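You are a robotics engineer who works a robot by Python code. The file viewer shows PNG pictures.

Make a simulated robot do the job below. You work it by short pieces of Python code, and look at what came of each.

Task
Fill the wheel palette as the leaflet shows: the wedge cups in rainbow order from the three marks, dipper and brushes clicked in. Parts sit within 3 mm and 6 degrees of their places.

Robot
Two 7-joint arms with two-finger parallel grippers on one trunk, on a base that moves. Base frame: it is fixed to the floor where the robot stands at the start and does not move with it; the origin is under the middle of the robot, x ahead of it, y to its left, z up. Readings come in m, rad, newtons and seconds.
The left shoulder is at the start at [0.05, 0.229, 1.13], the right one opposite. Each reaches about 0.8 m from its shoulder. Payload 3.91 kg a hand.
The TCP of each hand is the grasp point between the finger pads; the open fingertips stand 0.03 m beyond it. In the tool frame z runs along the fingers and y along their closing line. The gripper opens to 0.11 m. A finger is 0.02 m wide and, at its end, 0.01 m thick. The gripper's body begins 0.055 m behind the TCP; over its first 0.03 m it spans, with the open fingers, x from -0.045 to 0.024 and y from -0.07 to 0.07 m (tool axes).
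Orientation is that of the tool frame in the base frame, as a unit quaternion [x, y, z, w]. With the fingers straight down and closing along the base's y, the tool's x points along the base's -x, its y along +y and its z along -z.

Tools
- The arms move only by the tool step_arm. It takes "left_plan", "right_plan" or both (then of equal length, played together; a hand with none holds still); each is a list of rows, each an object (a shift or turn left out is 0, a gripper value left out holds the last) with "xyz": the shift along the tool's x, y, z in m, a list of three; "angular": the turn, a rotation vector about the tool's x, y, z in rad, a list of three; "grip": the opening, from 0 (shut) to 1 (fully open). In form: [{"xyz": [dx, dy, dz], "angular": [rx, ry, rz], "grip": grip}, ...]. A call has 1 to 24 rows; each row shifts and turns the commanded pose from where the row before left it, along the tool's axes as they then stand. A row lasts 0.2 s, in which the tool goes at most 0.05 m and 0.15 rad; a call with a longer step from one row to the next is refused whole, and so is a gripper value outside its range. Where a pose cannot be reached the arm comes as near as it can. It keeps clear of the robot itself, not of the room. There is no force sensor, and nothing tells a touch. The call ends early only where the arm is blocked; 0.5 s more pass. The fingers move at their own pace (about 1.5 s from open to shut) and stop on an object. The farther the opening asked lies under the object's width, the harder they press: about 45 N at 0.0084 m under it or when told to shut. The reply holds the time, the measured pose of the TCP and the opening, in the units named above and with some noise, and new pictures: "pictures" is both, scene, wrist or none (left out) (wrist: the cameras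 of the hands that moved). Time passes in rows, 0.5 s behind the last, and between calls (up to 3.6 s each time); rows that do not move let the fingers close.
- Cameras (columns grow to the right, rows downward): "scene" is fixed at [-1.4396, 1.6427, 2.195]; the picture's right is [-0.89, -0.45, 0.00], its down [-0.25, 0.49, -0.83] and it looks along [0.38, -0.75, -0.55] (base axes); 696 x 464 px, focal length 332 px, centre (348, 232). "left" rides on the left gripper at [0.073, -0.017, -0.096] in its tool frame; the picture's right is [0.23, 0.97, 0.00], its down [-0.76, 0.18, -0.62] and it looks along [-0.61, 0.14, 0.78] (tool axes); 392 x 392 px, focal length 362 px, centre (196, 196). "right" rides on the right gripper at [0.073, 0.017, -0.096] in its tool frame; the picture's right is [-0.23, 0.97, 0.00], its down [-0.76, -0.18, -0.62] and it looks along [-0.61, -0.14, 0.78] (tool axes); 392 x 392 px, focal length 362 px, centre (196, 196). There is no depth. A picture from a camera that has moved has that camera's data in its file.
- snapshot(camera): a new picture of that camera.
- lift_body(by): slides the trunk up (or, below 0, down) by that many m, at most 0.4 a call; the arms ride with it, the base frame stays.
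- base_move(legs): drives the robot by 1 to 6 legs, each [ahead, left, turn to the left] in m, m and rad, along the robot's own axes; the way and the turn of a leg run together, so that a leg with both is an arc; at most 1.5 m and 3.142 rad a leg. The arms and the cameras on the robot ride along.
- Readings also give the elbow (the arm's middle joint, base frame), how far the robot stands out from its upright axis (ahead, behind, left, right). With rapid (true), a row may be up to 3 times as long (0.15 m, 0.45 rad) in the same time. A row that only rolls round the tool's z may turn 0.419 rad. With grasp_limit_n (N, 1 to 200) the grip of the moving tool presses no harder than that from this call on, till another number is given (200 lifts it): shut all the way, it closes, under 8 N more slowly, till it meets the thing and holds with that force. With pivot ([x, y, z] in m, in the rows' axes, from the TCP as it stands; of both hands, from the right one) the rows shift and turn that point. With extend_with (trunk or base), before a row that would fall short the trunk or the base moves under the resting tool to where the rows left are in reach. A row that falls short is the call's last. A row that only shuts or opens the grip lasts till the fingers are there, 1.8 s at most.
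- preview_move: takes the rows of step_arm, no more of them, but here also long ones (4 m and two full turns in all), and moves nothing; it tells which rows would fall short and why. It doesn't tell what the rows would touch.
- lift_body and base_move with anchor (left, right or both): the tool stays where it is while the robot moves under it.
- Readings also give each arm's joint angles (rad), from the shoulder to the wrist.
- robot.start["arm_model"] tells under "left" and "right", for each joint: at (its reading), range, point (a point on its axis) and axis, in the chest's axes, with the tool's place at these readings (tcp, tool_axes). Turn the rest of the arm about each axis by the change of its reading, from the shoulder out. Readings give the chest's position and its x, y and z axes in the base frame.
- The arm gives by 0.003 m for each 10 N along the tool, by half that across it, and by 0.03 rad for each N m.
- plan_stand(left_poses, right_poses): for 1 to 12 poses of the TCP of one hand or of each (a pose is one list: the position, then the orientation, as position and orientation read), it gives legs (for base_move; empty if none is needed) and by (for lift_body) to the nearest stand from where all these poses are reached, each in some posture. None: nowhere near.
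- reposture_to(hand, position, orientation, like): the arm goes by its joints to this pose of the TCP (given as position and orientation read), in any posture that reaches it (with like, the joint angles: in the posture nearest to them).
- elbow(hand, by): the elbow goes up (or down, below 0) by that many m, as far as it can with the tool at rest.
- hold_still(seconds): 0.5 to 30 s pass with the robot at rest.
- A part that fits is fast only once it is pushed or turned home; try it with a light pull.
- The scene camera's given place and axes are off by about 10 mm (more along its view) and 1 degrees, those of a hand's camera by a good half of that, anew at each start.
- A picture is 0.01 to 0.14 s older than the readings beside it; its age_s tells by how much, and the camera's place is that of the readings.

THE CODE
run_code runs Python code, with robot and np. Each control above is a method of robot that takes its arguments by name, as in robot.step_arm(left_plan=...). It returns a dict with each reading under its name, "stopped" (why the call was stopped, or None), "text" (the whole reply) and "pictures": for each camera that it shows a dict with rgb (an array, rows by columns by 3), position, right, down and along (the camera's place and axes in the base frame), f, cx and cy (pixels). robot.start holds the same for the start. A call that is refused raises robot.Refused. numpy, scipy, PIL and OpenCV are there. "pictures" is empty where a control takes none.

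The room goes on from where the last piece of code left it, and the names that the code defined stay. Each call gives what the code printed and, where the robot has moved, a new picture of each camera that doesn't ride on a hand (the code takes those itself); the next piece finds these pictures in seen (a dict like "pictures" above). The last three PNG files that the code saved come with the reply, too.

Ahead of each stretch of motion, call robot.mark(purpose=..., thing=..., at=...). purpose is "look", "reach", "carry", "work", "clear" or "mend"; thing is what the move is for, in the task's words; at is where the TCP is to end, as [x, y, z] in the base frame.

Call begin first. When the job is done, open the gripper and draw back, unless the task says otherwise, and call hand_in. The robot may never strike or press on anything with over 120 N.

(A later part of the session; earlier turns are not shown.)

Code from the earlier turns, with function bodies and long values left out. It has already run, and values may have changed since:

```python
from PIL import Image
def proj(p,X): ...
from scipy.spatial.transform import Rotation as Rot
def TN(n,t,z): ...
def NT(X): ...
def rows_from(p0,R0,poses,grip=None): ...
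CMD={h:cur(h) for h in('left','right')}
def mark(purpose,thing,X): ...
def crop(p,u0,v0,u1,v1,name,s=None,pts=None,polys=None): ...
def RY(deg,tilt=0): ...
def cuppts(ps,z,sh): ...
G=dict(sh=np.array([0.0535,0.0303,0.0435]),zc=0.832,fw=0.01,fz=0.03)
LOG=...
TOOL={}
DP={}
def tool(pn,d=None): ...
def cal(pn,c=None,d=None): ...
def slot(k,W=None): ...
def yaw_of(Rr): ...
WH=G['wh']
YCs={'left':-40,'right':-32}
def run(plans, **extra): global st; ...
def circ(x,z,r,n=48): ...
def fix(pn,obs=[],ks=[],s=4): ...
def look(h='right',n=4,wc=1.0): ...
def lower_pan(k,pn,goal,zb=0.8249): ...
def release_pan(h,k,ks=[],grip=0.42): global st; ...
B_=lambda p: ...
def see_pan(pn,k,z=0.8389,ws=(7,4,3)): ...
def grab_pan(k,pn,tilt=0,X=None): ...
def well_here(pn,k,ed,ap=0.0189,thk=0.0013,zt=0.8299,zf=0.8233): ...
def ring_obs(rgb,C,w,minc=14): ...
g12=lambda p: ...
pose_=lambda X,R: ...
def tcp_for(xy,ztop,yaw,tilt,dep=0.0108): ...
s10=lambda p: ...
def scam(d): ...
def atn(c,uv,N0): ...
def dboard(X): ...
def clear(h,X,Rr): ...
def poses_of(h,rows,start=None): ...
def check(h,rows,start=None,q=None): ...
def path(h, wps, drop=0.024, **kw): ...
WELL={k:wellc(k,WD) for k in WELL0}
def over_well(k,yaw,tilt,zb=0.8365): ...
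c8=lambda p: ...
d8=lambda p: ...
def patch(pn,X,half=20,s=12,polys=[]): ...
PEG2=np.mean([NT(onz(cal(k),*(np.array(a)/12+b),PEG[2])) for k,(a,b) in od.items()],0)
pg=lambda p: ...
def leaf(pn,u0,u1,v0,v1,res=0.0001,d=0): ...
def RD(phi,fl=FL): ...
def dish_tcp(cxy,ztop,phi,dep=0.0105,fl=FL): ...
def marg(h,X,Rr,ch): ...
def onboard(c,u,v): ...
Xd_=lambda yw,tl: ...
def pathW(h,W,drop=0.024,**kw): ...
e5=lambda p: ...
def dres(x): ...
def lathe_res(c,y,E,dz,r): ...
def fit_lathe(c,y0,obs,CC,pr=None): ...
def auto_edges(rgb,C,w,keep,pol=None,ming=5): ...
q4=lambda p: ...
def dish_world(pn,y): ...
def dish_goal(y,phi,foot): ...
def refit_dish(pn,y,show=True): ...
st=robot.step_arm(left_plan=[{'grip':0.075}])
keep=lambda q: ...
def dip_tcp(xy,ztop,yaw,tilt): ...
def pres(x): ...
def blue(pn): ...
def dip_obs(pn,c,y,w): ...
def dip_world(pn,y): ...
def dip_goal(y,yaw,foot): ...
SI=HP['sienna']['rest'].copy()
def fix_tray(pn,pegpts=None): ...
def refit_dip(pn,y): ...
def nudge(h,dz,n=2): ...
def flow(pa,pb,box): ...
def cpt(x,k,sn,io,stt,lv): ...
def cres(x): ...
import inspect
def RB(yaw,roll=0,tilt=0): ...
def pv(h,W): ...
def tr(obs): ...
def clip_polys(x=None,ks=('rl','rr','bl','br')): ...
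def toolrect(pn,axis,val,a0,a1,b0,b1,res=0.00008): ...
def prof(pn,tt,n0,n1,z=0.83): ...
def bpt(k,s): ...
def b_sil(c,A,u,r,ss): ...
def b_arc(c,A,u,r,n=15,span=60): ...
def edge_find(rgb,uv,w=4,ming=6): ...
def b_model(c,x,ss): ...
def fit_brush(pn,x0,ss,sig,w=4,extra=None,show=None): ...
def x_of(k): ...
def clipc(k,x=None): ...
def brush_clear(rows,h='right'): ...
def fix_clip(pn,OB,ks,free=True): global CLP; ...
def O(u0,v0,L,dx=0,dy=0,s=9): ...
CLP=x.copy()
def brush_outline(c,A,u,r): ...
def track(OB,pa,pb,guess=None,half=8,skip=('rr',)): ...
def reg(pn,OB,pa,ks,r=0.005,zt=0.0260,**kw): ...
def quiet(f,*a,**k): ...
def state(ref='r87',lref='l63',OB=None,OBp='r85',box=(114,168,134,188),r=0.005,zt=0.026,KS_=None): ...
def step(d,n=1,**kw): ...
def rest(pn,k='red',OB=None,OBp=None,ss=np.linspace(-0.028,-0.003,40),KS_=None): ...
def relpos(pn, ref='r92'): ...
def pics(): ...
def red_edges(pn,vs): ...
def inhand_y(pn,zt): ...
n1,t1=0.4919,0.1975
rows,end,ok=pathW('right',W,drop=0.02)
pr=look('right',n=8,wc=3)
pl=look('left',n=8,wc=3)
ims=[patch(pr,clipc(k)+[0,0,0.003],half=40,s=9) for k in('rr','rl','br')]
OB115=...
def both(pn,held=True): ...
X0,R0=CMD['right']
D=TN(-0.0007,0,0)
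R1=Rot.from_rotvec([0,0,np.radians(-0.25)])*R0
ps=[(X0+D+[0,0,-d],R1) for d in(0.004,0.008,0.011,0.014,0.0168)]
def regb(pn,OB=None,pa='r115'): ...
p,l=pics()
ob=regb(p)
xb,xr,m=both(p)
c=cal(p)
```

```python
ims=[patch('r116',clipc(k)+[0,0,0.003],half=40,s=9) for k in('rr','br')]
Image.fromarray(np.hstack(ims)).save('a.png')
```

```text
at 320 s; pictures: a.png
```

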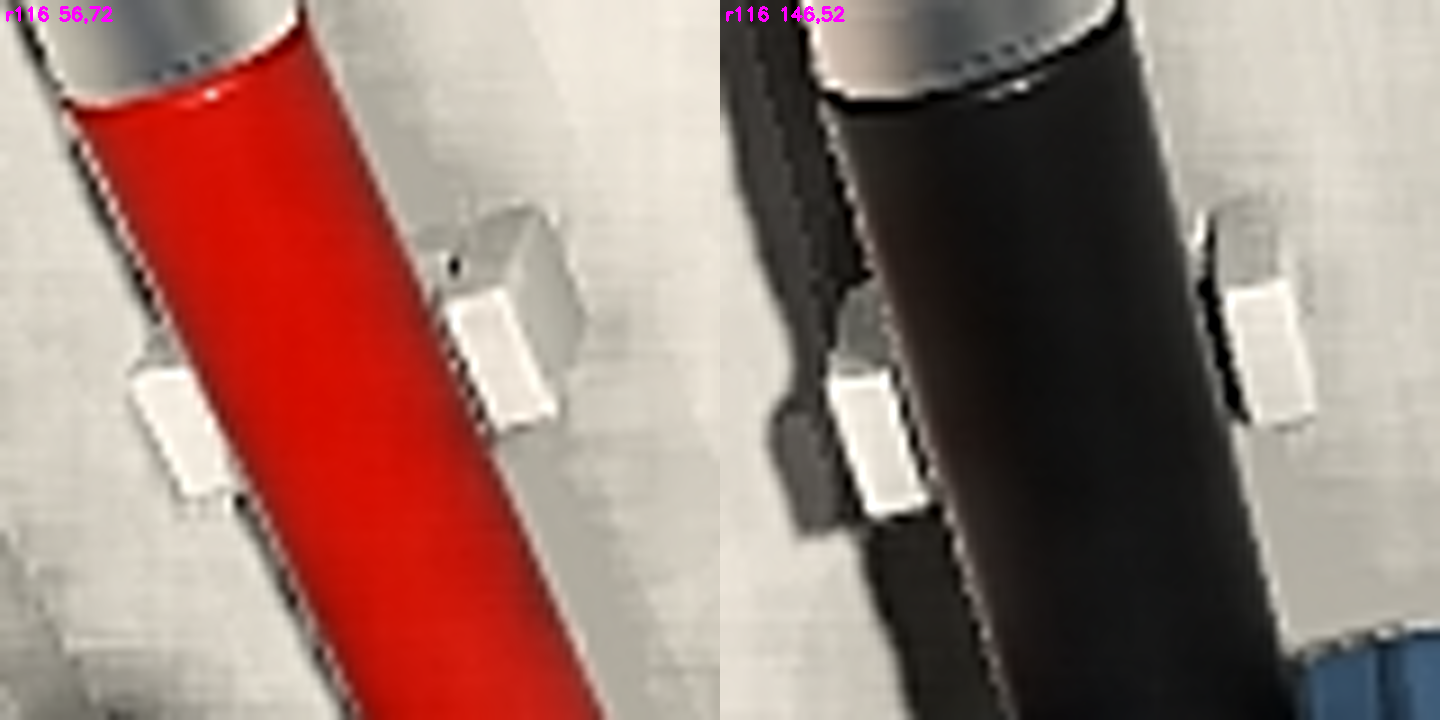

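```python
OB116=O(56,72,[('rr',1,1,-1,'p',132,378),('rr',1,0,-1,'p',192,363),('rr',1,1,1,'p',185,502),('rr',1,0,1,'p',245,487),('rr',-1,0,-1,'p',442,300),('rr',-1,1,-1,'p',505,285),('rr',-1,0,1,'p',497,432),('rr',-1,1,1,'p',560,415)])+\
 O(146,52,[('br',1,1,-1,'p',828,385),('br',1,0,-1,'p',890,370),('br',1,1,1,'p',868,518),('br',1,0,1,'p',930,503),('br',-1,0,-1,'p',1224,293),('br',-1,1,-1,'p',1288,279),('br',-1,0,1,'p',1252,430),('br',-1,1,1,'p',1316,415)],dx=720)
fix_clip('r116',OB116,[],free=False);xb,xr,m=both('r116');xb,xr,m=both('r116',held=False)
mark('clear','black brush',TN(0.4919,0.197,0.872))
X0,R0=CMD['right'];ps=[(X0+[0,0,0.003],R0),(X0+[0,0,0.005],R0)]
run({'right':(rows_from(X0,R0,ps)+[{'grip':0.16}],ps[-1])})
p,l=pics();ob=regb(p,OB116,'r116');xb,xr,m=both(p,held=False)
print('black end',(flow('l90',l,(84,180,104,200))-flow('l90',l,(225,150,290,215))).round(2),l)
ims=[patch(q,clipc(k)+[0,0,0.003],half=40,s=9) for q in('r116',p) for k in('rr','br')]
Image.fromarray(np.vstack([np.hstack(ims[:2]),np.hstack(ims[2:])])).save('a.png')
```

```text
pose fix [ 0.2  -2.22  0.42] [ 0.02 -0.09  0.29] rms px 0.43 [] 
[526.62 491.98 220.68 170.82  10.94  13.07   2.63   5.81 832.62 826.52 823.36]
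r116 cmd [491.2 197.5 853.2] tool [491.81 196.1  858.97] yaw 90.29 | black [492.31 155.91 833.63] -89.59 dia 11.89 | red [527.51 156.05] -90.14 dia 10.44
r116 cmd [491.2 197.5 853.2] tool [491.81 196.1  858.97] yaw 90.29 | black [492.44 156.27 832.5 ] -89.69 dia 11.97 | red [527.51 156.05] -90.14 dia 10.44
right NT [0.4911 0.1976 0.8571] err [-0.1097  0.0129 -1.1   ] rot err [-0.41  0.   -0.42] w 0.0178 j [1.319, -0.11, -1.642, 1.798, -1.822, 1.59, 2.894] elb [ 0.395  -0.0866  1.0485]
t 320.5 stopped None chest z 1.1252
16 pose fix [ 0.83 -1.31  0.6 ] [ 0.03 -0.1   0.4 ] rms px 0.46 [] 
[526.62 491.98 220.68 170.82  10.94  13.07   2.63   5.81 832.62 826.52 823.36]
r117 cmd [491.2 197.5 858.2] tool [491.95 197.3  857.68] yaw 89.84 | black [492.4  156.01 832.5 ] -89.57 dia 11.97 | red [527.45 156.16] -89.86 dia 10.04
black end [ 0.41 -0.01] l91
at 321 s; pictures: scene, a.png
```

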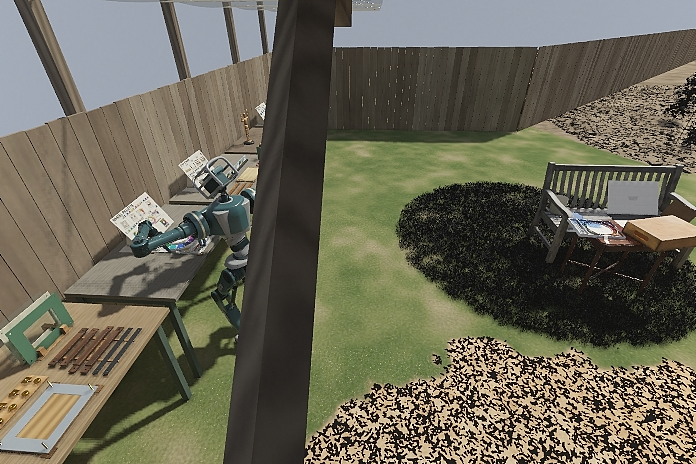

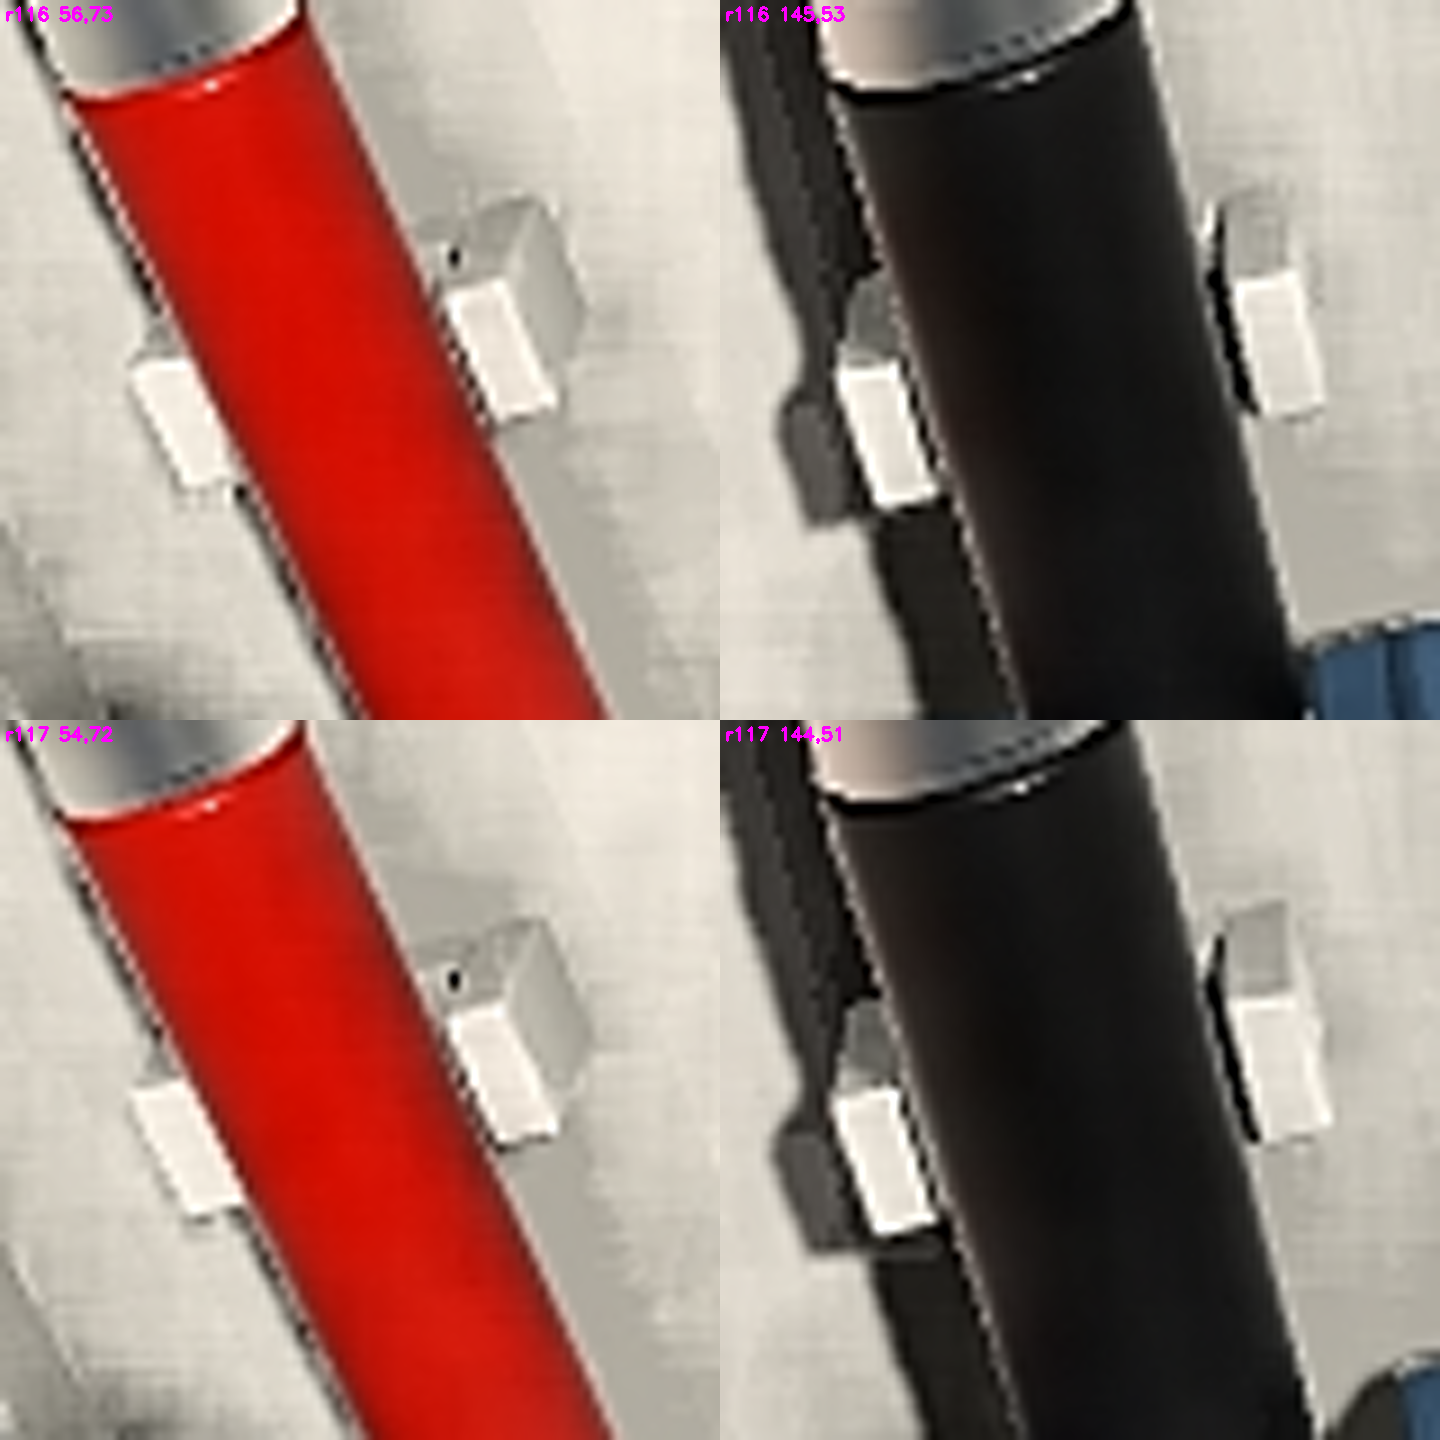

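```python
mark('work','black brush',TN(0.488,0.197,0.870))
X0,R0=CMD['right'];Xu=TN(0.4875,0.1975,0.875);dz=Xu[2]-X0[2]
ps=[(X0+[0,0,0.009],R0),(X0+[0,0,dz],R0),(Xu,R0)]
quiet(run,{'right':(rows_from(X0,R0,ps)+[{'grip':0}],ps[-1])})
pa,la=pics()
X0,R0=CMD['right'];ps=[(X0+[0,0,-d],R0) for d in(0.004,0.008,0.013,0.0185)]
run({'right':(rows_from(X0,R0,ps),ps[-1])})
pb,lb=pics()
for q in(pa,pb):ob=regb(q);xb,xr,m=both(q,held=False)
for l in('l91',la,lb):print('black end',(flow('l90',l,(84,180,104,200))-flow('l90',l,(225,150,290,215))).round(2),l)
ims=[patch(q,clipc(k)+[0,0,0.003],half=40,s=9,polys=clip_polys(None,[k])[:2]) for q in(pa,pb) for k in('rr','br')]
Image.fromarray(np.vstack([np.hstack(ims[:2]),np.hstack(ims[2:])])).save('a.png')
```

```text
right NT [0.4881 0.1976 0.8702] err [ 0.5024  0.3437 13.7   ] rot err [-0.16 -0.44 -0.16] w 0.0003 j [1.335, -0.103, -1.621, 1.826, -1.808, 1.609, 2.908] elb [ 0.3979 -0.0898  1.0553]
t 323.3 stopped None chest z 1.1257
8 pose fix [ 1.32 -1.41 -0.76] [-0.01  0.    0.01] rms px 0.43 [] 
[526.62 491.98 220.68 170.82  10.94  13.07   2.63   5.81 832.62 826.52 823.36]
r118 cmd [487.5 197.5 856.5] tool [488.08 196.55 874.05] yaw 89.58 | black [492.67 156.24 832.5 ] -89.55 dia 11.86 | red [527.69 156.18] -90.14 dia 10.50
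8 pose fix [ 0.93 -2.26 -0.18] [-0.   -0.02  0.07] rms px 0.47 [] 
[526.62 491.98 220.68 170.82  10.94  13.07   2.63   5.81 832.62 826.52 823.36]
r119 cmd [487.5 197.5 856.5] tool [487.8  196.28 870.3 ] yaw 89.70 | black [492.65 156.13 832.5 ] -89.44 dia 11.85 | red [527.44 156.22] -89.78 dia 9.69
black end [ 0.41 -0.01] l91
black end [0.11 0.06] l92
black end [-0.22  0.43] l93
at 323 s; pictures: scene, a.png
```

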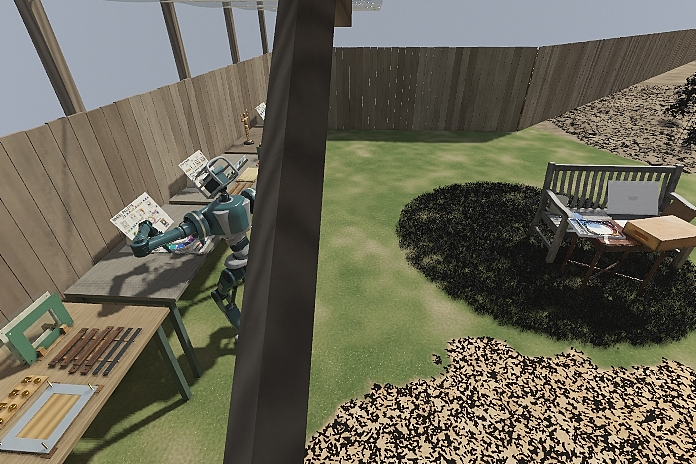

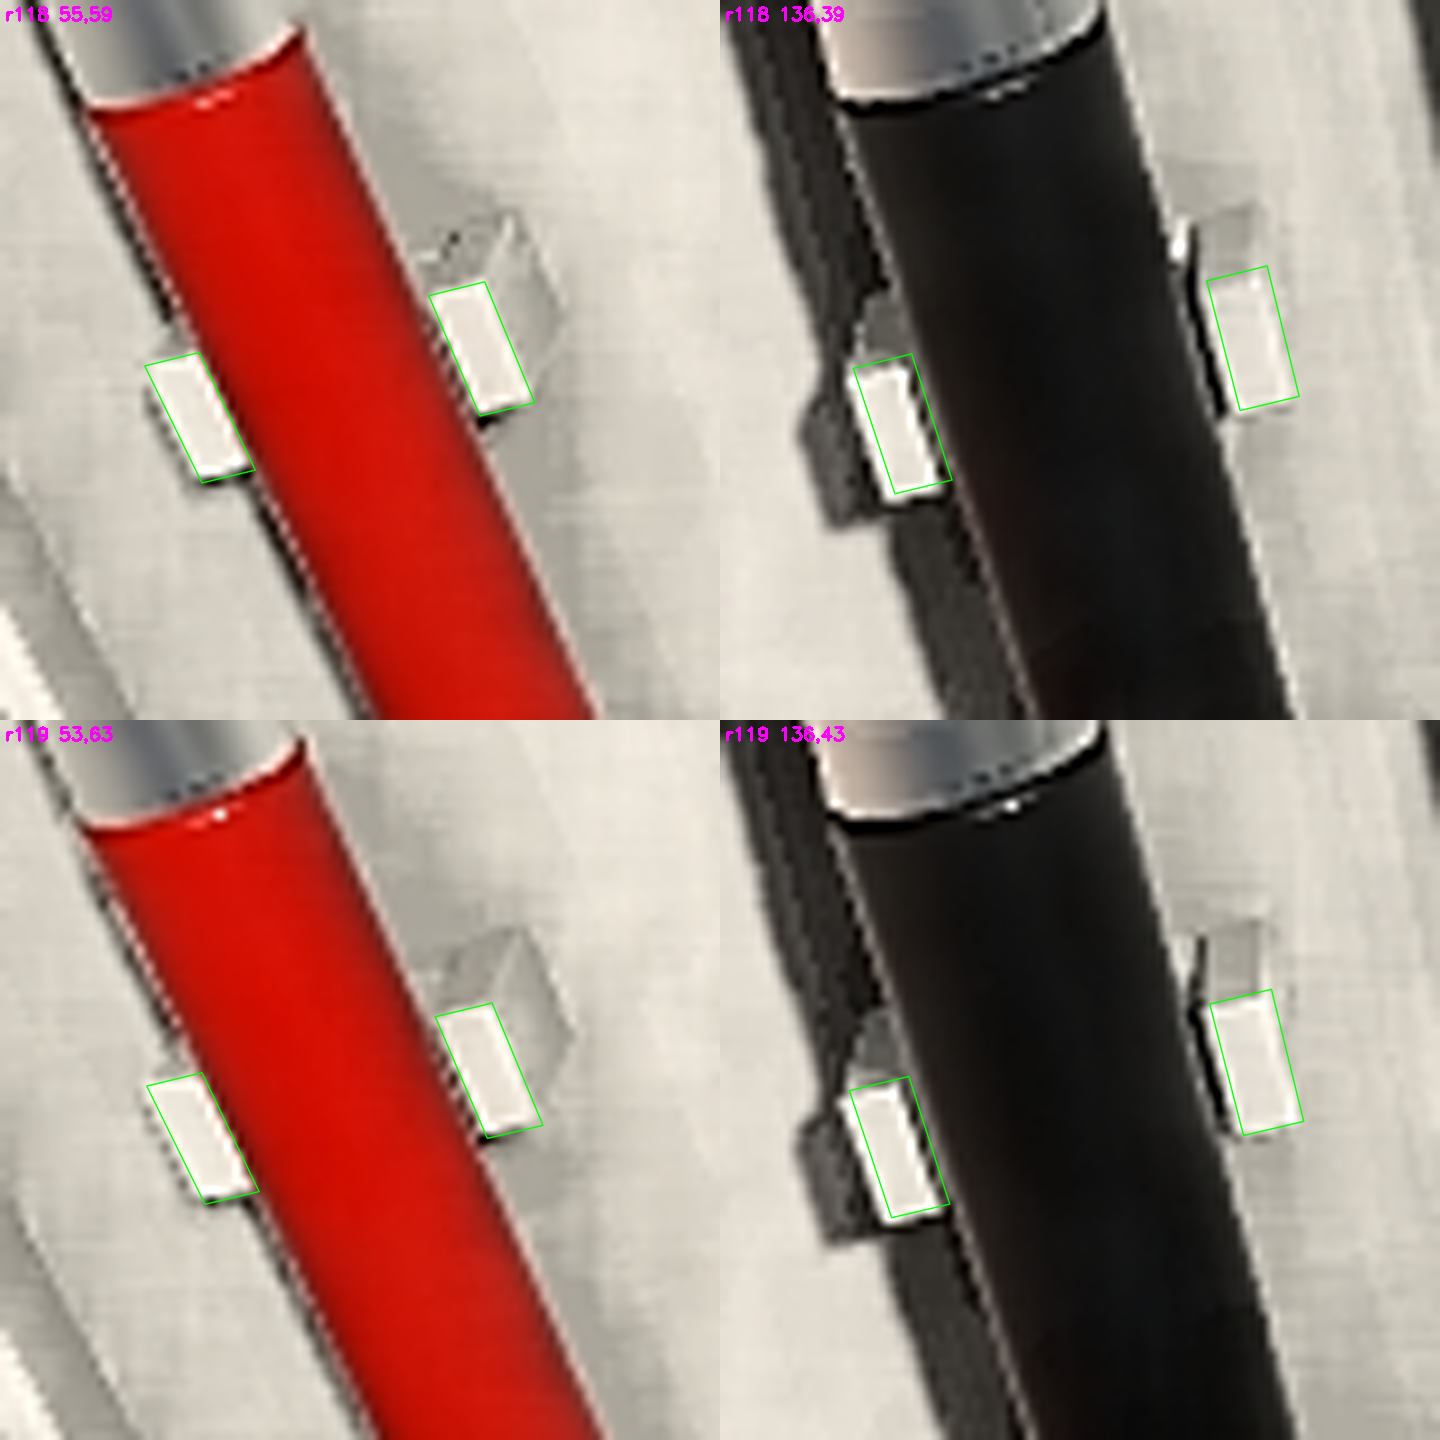

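```python
X0,R0=CMD['right'];n0,t0,z0=NT(X0)
Wf=(TN(0.60,-0.06,1.06),RY(-272))
mark('clear','black brush',Wf[0])
step((0,0,0.026),n=3);pc,lc=pics()
ob=regb(pc);xb,xr,m=both(pc,held=False)
W=[(TN(n0+0.003,t0-0.003,0.94),R0),(TN(0.54,0.09,1.01),RY(-270)),Wf]
rows,end,ok=pathW('right',W,drop=0);assert ok
for i,r in enumerate(rows):r['grip']=0 if i<1 else min(1.0,0.2*i)
run({'right':(rows,end)})
pr=look('right',n=8,wc=1.5);pl=look('left',n=8,wc=3);print(pr,pl)
crop(cal(pr),0,0,392,392,'a.png',s=4);crop(cal(pl),0,0,392,392,'b.png',s=3)
```

```text
6 pose fix [ 0.92 -1.53 -0.63] [-0.01 -0.    0.  ] rms px 0.39 [] 
[526.62 491.98 220.68 170.82  10.94  13.07   2.63   5.81 832.62 826.52 823.36]
r120 cmd [487.5 197.5 882.5] tool [488.25 196.68 882.42] yaw 89.64 | black [492.4  156.11 832.5 ] -89.78 dia 11.97 | red [527.22 156.04] -90.84 dia 10.50
rows 10 leaflet 0.305 fence 0.476 forearm 0.394 joint margin 0.08 q [ 2.02  0.25 -1.85  1.34 -1.11  1.53  2.03]
every row is in reach
right NT [ 0.6009 -0.0619  1.0589] err [ 1.5768 -1.3945 -1.1   ] rot err [-0.19  0.13  0.19] w 0.1094 j [1.751, 0.26, -1.428, 1.326, -1.443, 1.799, 2.094] elb [ 0.3372 -0.1806  1.1827]
t 326.9 stopped None chest z 1.1243
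r121 pic [0.5 0.3 0.9] [0.   0.33 0.25] read [ 0.9 -1.9 -1.1] [-0.12  0.19  0.19]
l95 pic [-1.  -0.5  0.5] [-0.15 -0.03  0.32] read [-0.2 -0.1  0.7] [-0.2   0.08  0.2 ]
r121 l95
at 327 s; pictures: scene, a.png, b.png
```

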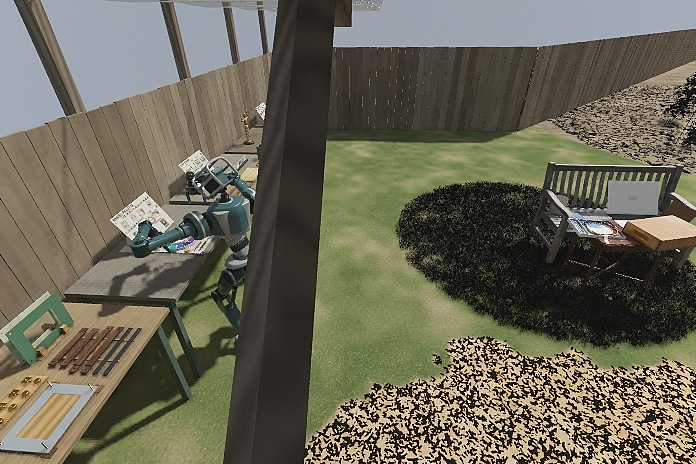

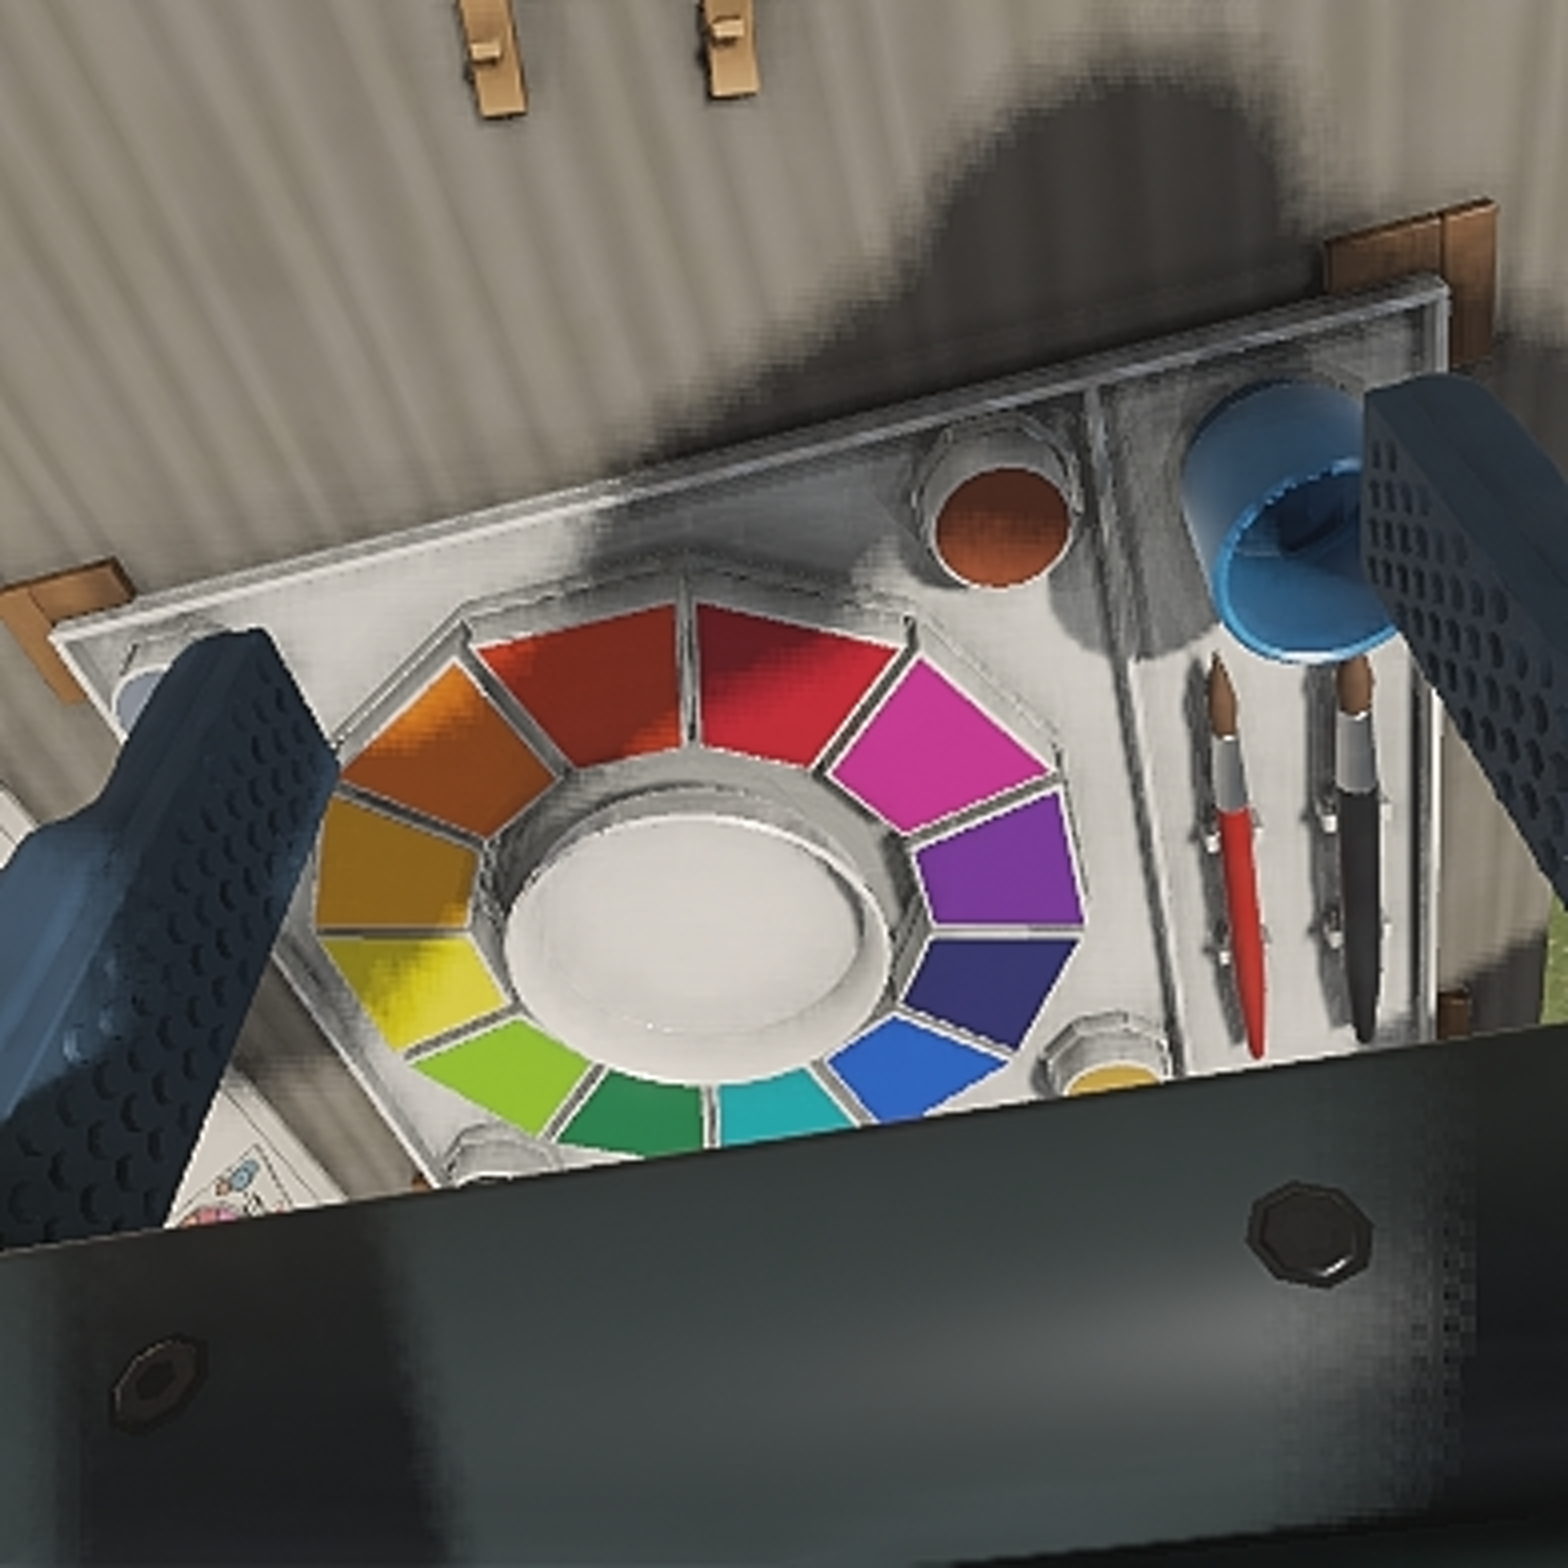

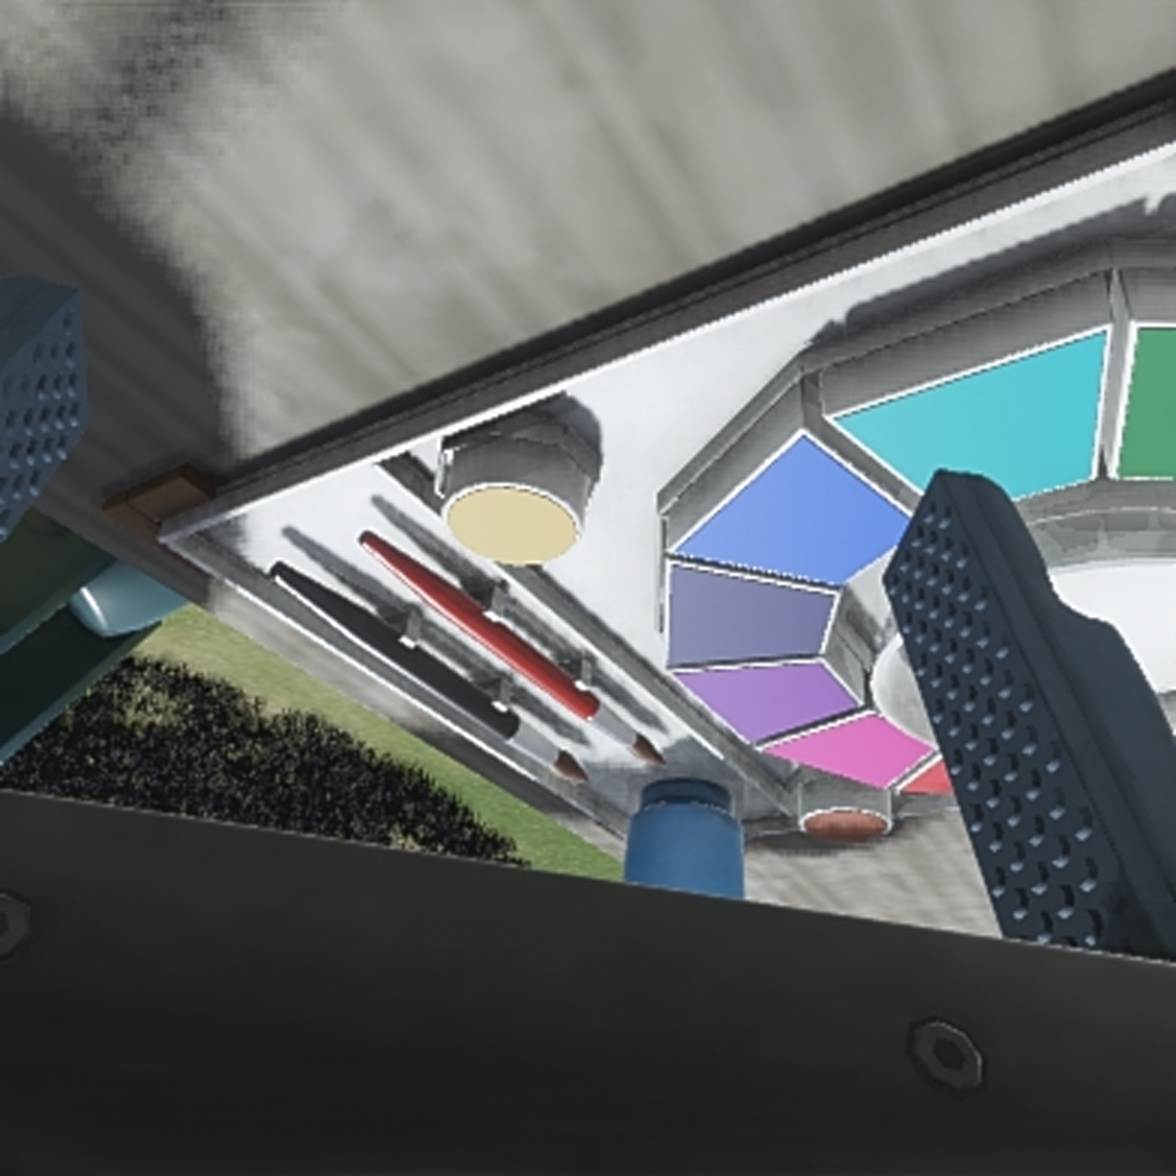

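```python
keys=['yellow','amber','orange','verm','red','magenta','purple','navy','blue','cyan','green','lime']
fix('r121',ks=['magenta','purple','navy','blue','lime','green','cyan'])
c=cal('r121');polys=[proj(c,cuppts(slot(k),G['zp'],G['sh'])) for k in keys]
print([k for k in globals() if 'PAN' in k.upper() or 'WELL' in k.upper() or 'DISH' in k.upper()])
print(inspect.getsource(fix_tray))
for k in keys:print(k,((np.array(G['q_'+k])-np.array(slot(k)))*[1000,1000,57.3][:len(slot(k))]).round(1) if len(slot(k))==3 else (G['q_'+k],slot(k)))
for r_,n_r in((0.005,526.6),(0.006,492.0)):polys+=brush_outline(c,TN(n_r/1000,0.1559,0.8265+r_),TN(0.0016,-1,0),r_)[:1]
crop(c,0,50,392,320,'a.png',s=4,polys=polys)
```

```text
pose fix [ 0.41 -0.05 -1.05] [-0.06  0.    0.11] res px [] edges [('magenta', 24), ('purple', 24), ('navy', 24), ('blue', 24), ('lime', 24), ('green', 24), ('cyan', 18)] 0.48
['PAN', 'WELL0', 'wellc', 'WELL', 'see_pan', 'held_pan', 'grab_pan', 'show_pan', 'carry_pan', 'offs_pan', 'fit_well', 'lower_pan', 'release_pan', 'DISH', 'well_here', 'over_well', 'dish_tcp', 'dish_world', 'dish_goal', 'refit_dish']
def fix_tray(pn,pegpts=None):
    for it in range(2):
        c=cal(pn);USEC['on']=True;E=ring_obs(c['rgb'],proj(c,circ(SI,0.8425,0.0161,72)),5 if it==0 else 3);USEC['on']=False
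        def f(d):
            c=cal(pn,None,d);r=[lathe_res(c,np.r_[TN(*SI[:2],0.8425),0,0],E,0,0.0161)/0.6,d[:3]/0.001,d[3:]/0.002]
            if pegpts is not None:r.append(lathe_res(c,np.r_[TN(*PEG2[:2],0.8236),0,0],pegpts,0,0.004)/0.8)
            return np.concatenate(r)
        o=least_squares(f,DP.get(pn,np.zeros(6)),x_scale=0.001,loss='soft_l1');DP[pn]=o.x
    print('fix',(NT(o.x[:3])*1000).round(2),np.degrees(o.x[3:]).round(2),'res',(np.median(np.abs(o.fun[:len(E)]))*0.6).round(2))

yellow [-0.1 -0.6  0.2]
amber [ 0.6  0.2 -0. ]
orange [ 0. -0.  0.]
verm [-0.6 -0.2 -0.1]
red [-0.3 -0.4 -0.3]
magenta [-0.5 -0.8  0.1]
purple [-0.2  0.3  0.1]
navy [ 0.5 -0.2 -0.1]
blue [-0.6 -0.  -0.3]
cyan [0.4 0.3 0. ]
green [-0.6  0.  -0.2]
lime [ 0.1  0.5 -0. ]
at 327 s; pictures: a.png
```

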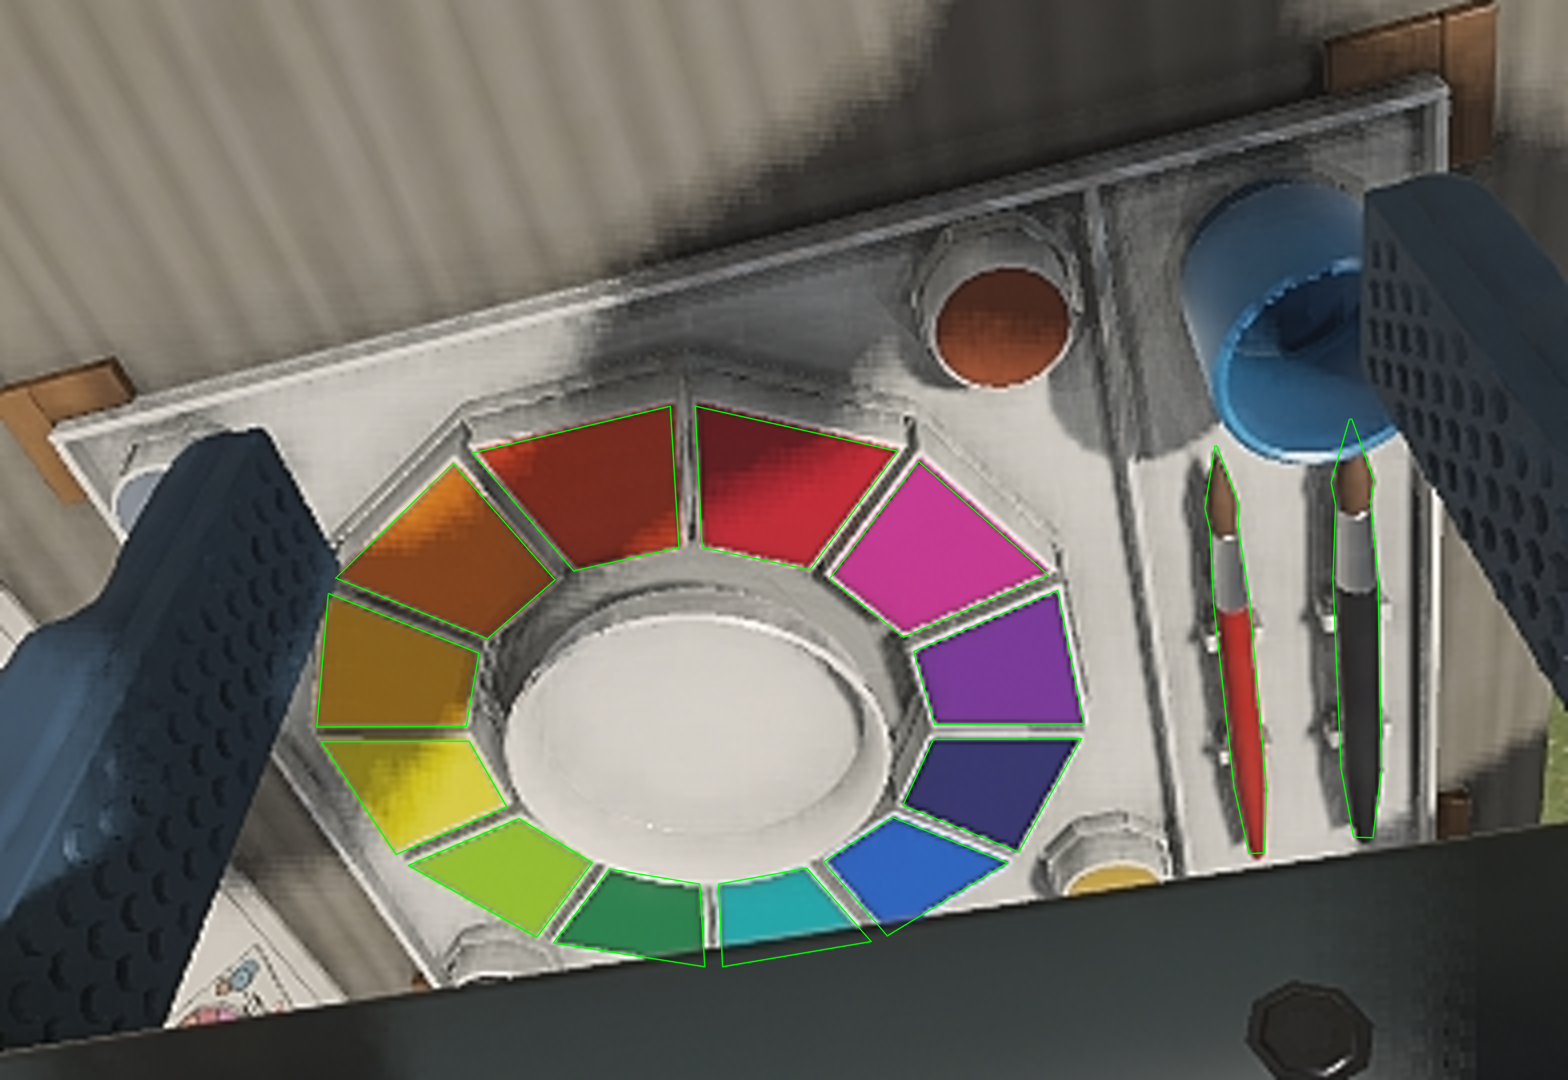

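```python
print(WELL,SI,PEG2)
ws=[]
for sn in(1,-1):
    for s_ in(1,-1):
        dn=abs(SI[0]-WH[0]);dt=abs(SI[1]-WH[1]);ws.append((sn,s_))
W_={k:(v if np.ndim(v)==1 else v) for k,v in WELL.items()} if isinstance(WELL,dict) else None
c=cal('r121');ims=[]
cs=[np.array(v[:2]) for v in W_.values()] if W_ else []
print(cs)
polys=[proj(c,circ(x_,0.8424,0.0161)) for x_ in cs]+[proj(c,circ(PEG2,0.8796,0.0258)),proj(c,circ(WH,0.8545,0.052))]
crop(c,0,50,392,320,'a.png',s=4,polys=polys)
```

```text
{'black': array([0.7983, 0.268 ]), 'grey': array([0.7987, 0.0452]), 'sienna': array([0.5759, 0.0449]), 'ochre': array([0.5755, 0.2677])} [0.5763 0.0452 0.8436] [0.5084 0.052  0.8313]
[array([0.7983, 0.268 ]), array([0.7987, 0.0452]), array([0.5759, 0.0449]), array([0.5755, 0.2677])]
at 327 s; pictures: a.png
```

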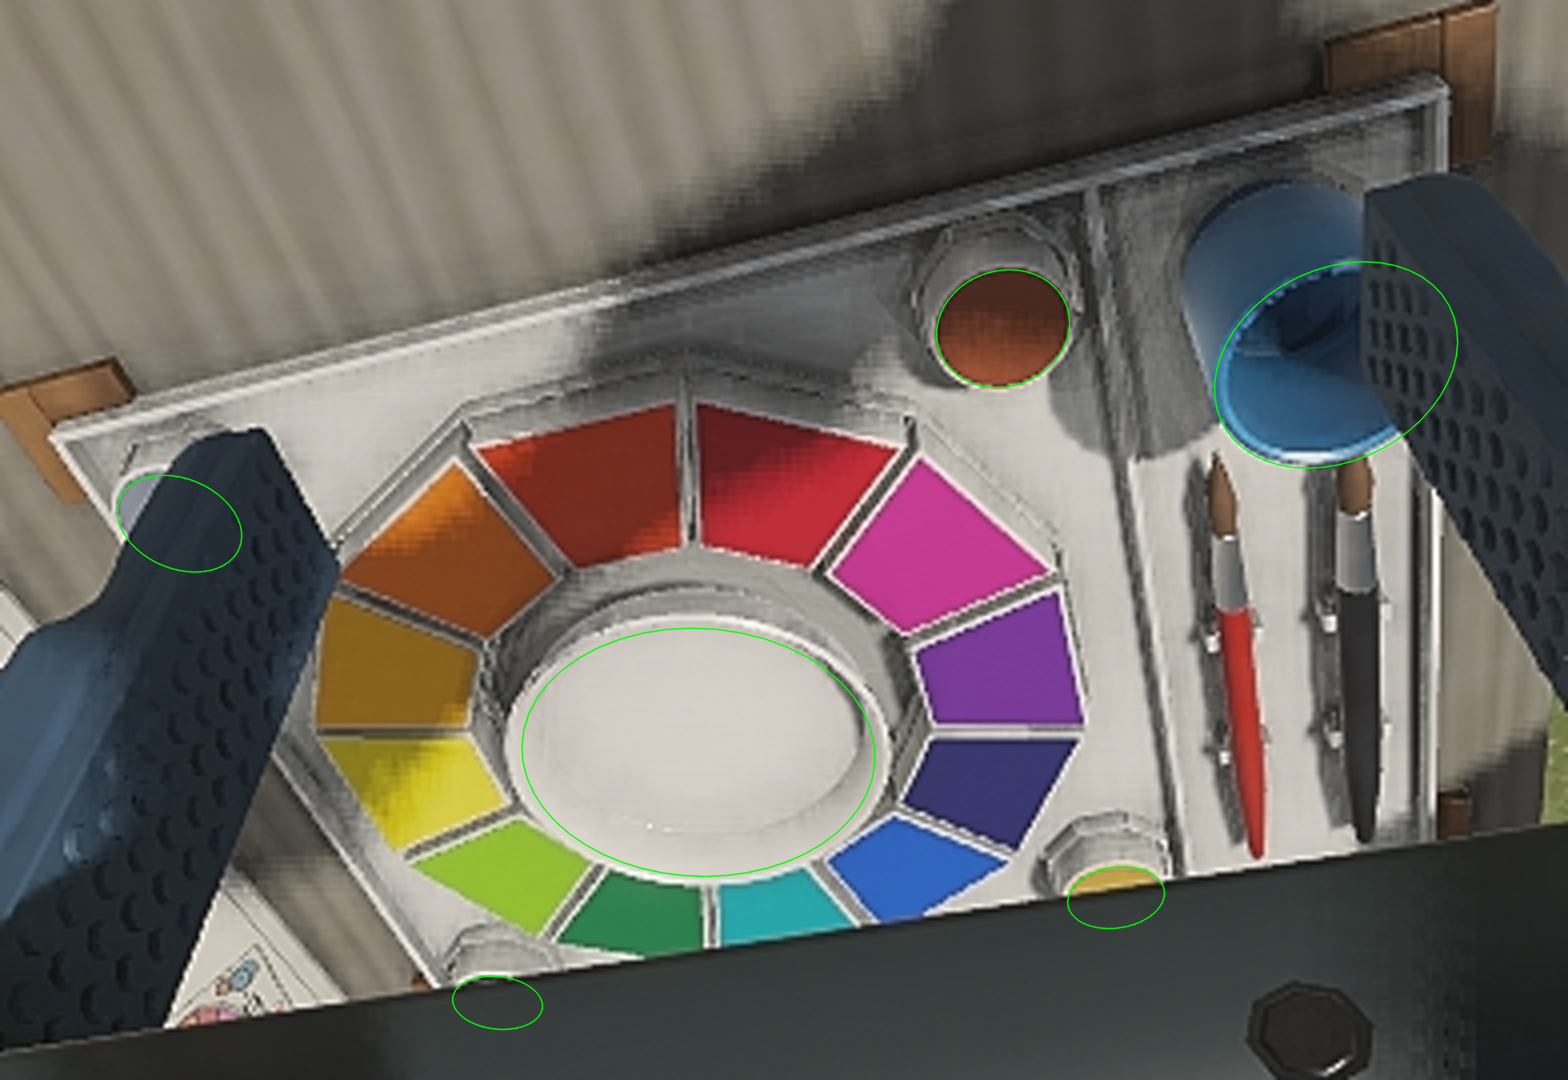

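```python
W=[(TN(0.69,0.42,1.02),RY(-135,15))]
rows,end,ok=pathW('left',W,drop=0);assert ok
mark('clear','wheel palette',W[0][0])
run({'left':(rows,end)})
pl=look('left',n=8,wc=1.5);pr=look('right',n=8,wc=3);print(st['left_grip_width'],st['right_grip_width'])
crop(cal(pl),0,0,392,392,'a.png',s=3)
```

```text
rows 4 leaflet 0.196 fence 0.365 forearm 0.255 joint margin 0.33 q [ 1.04  1.73 -0.83  2.04  2.   -1.68 -1.37]
every row is in reach
left NT [0.6892 0.4214 1.0205] err [-1.3001  0.945   0.5   ] rot err [0.2  0.1  0.19] w 0.11 j [1.162, 1.726, -0.956, 2.042, 1.979, -1.682, -1.37] elb [0.5338 0.6825 1.153 ]
t 328.1 stopped None chest z 1.1318
l96 pic [-0.2  0.8 -1.1] [0.19 0.08 0.35] read [-0.8  1.4  0.5] [0.22 0.02 0.19]
r122 pic [-0.4  0.6 -0.5] [-0.12  0.09  0.14] read [ 0.6 -0.5 -0.8] [-0.11  0.16  0.15]
0.11 0.1094
at 328 s; pictures: scene, a.png
```

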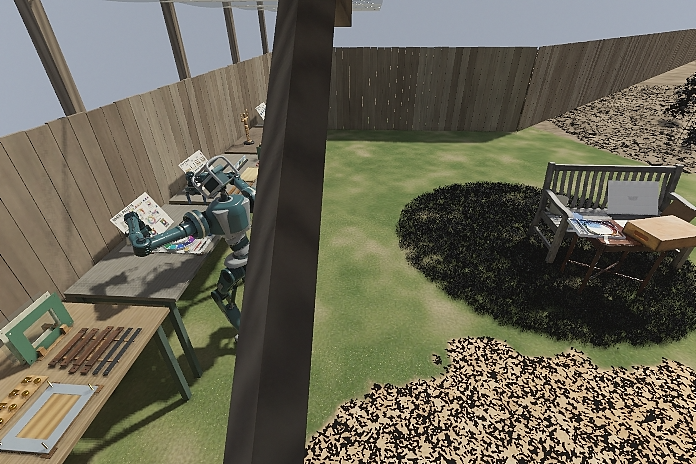

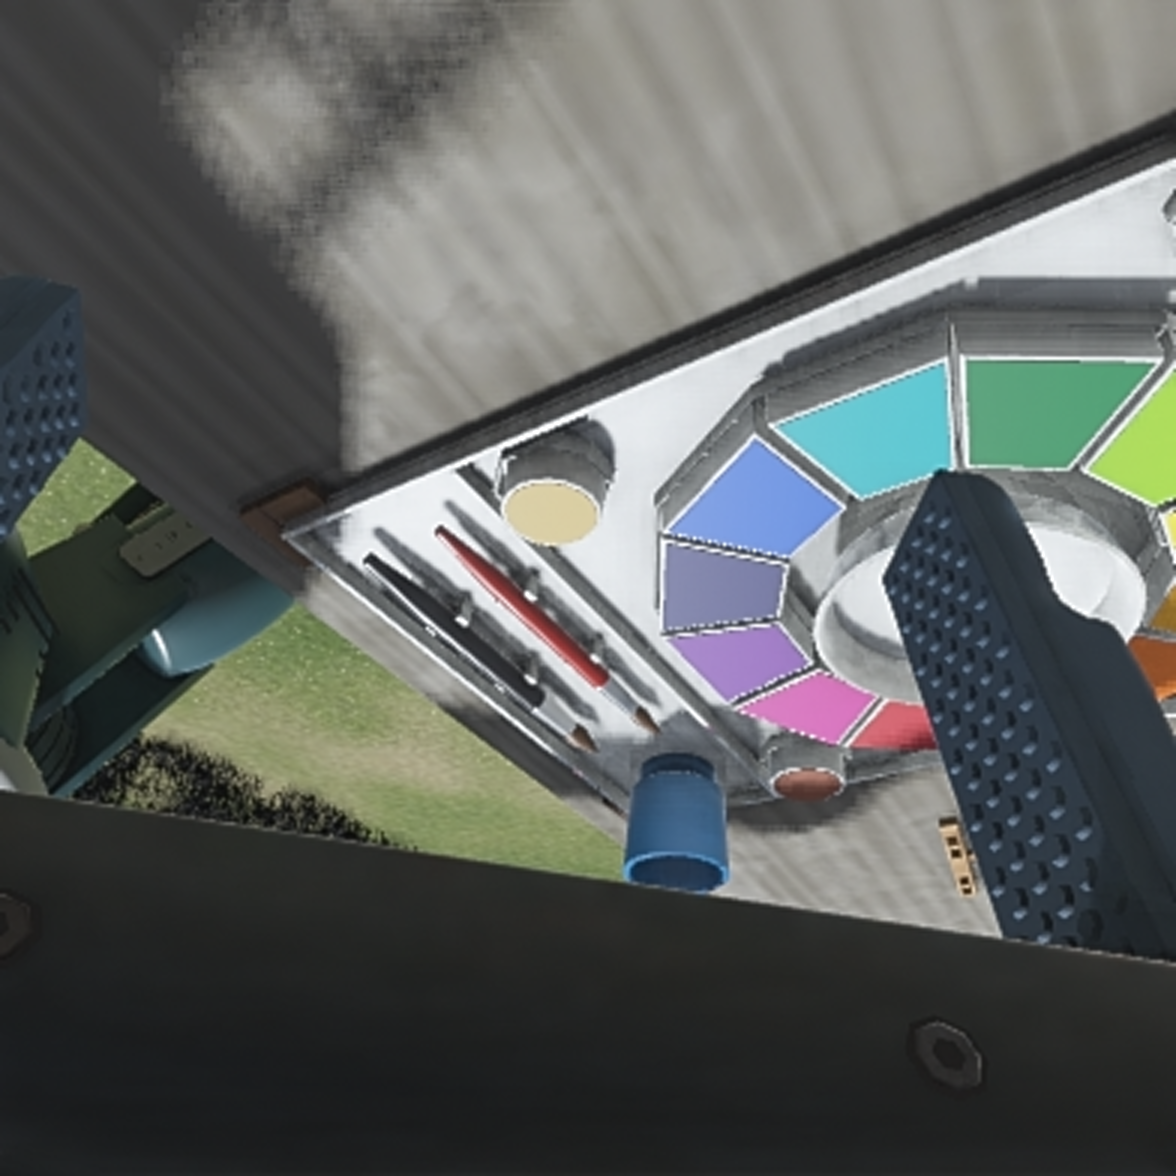

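Request:
hand_in()

```text
Handed in.
```

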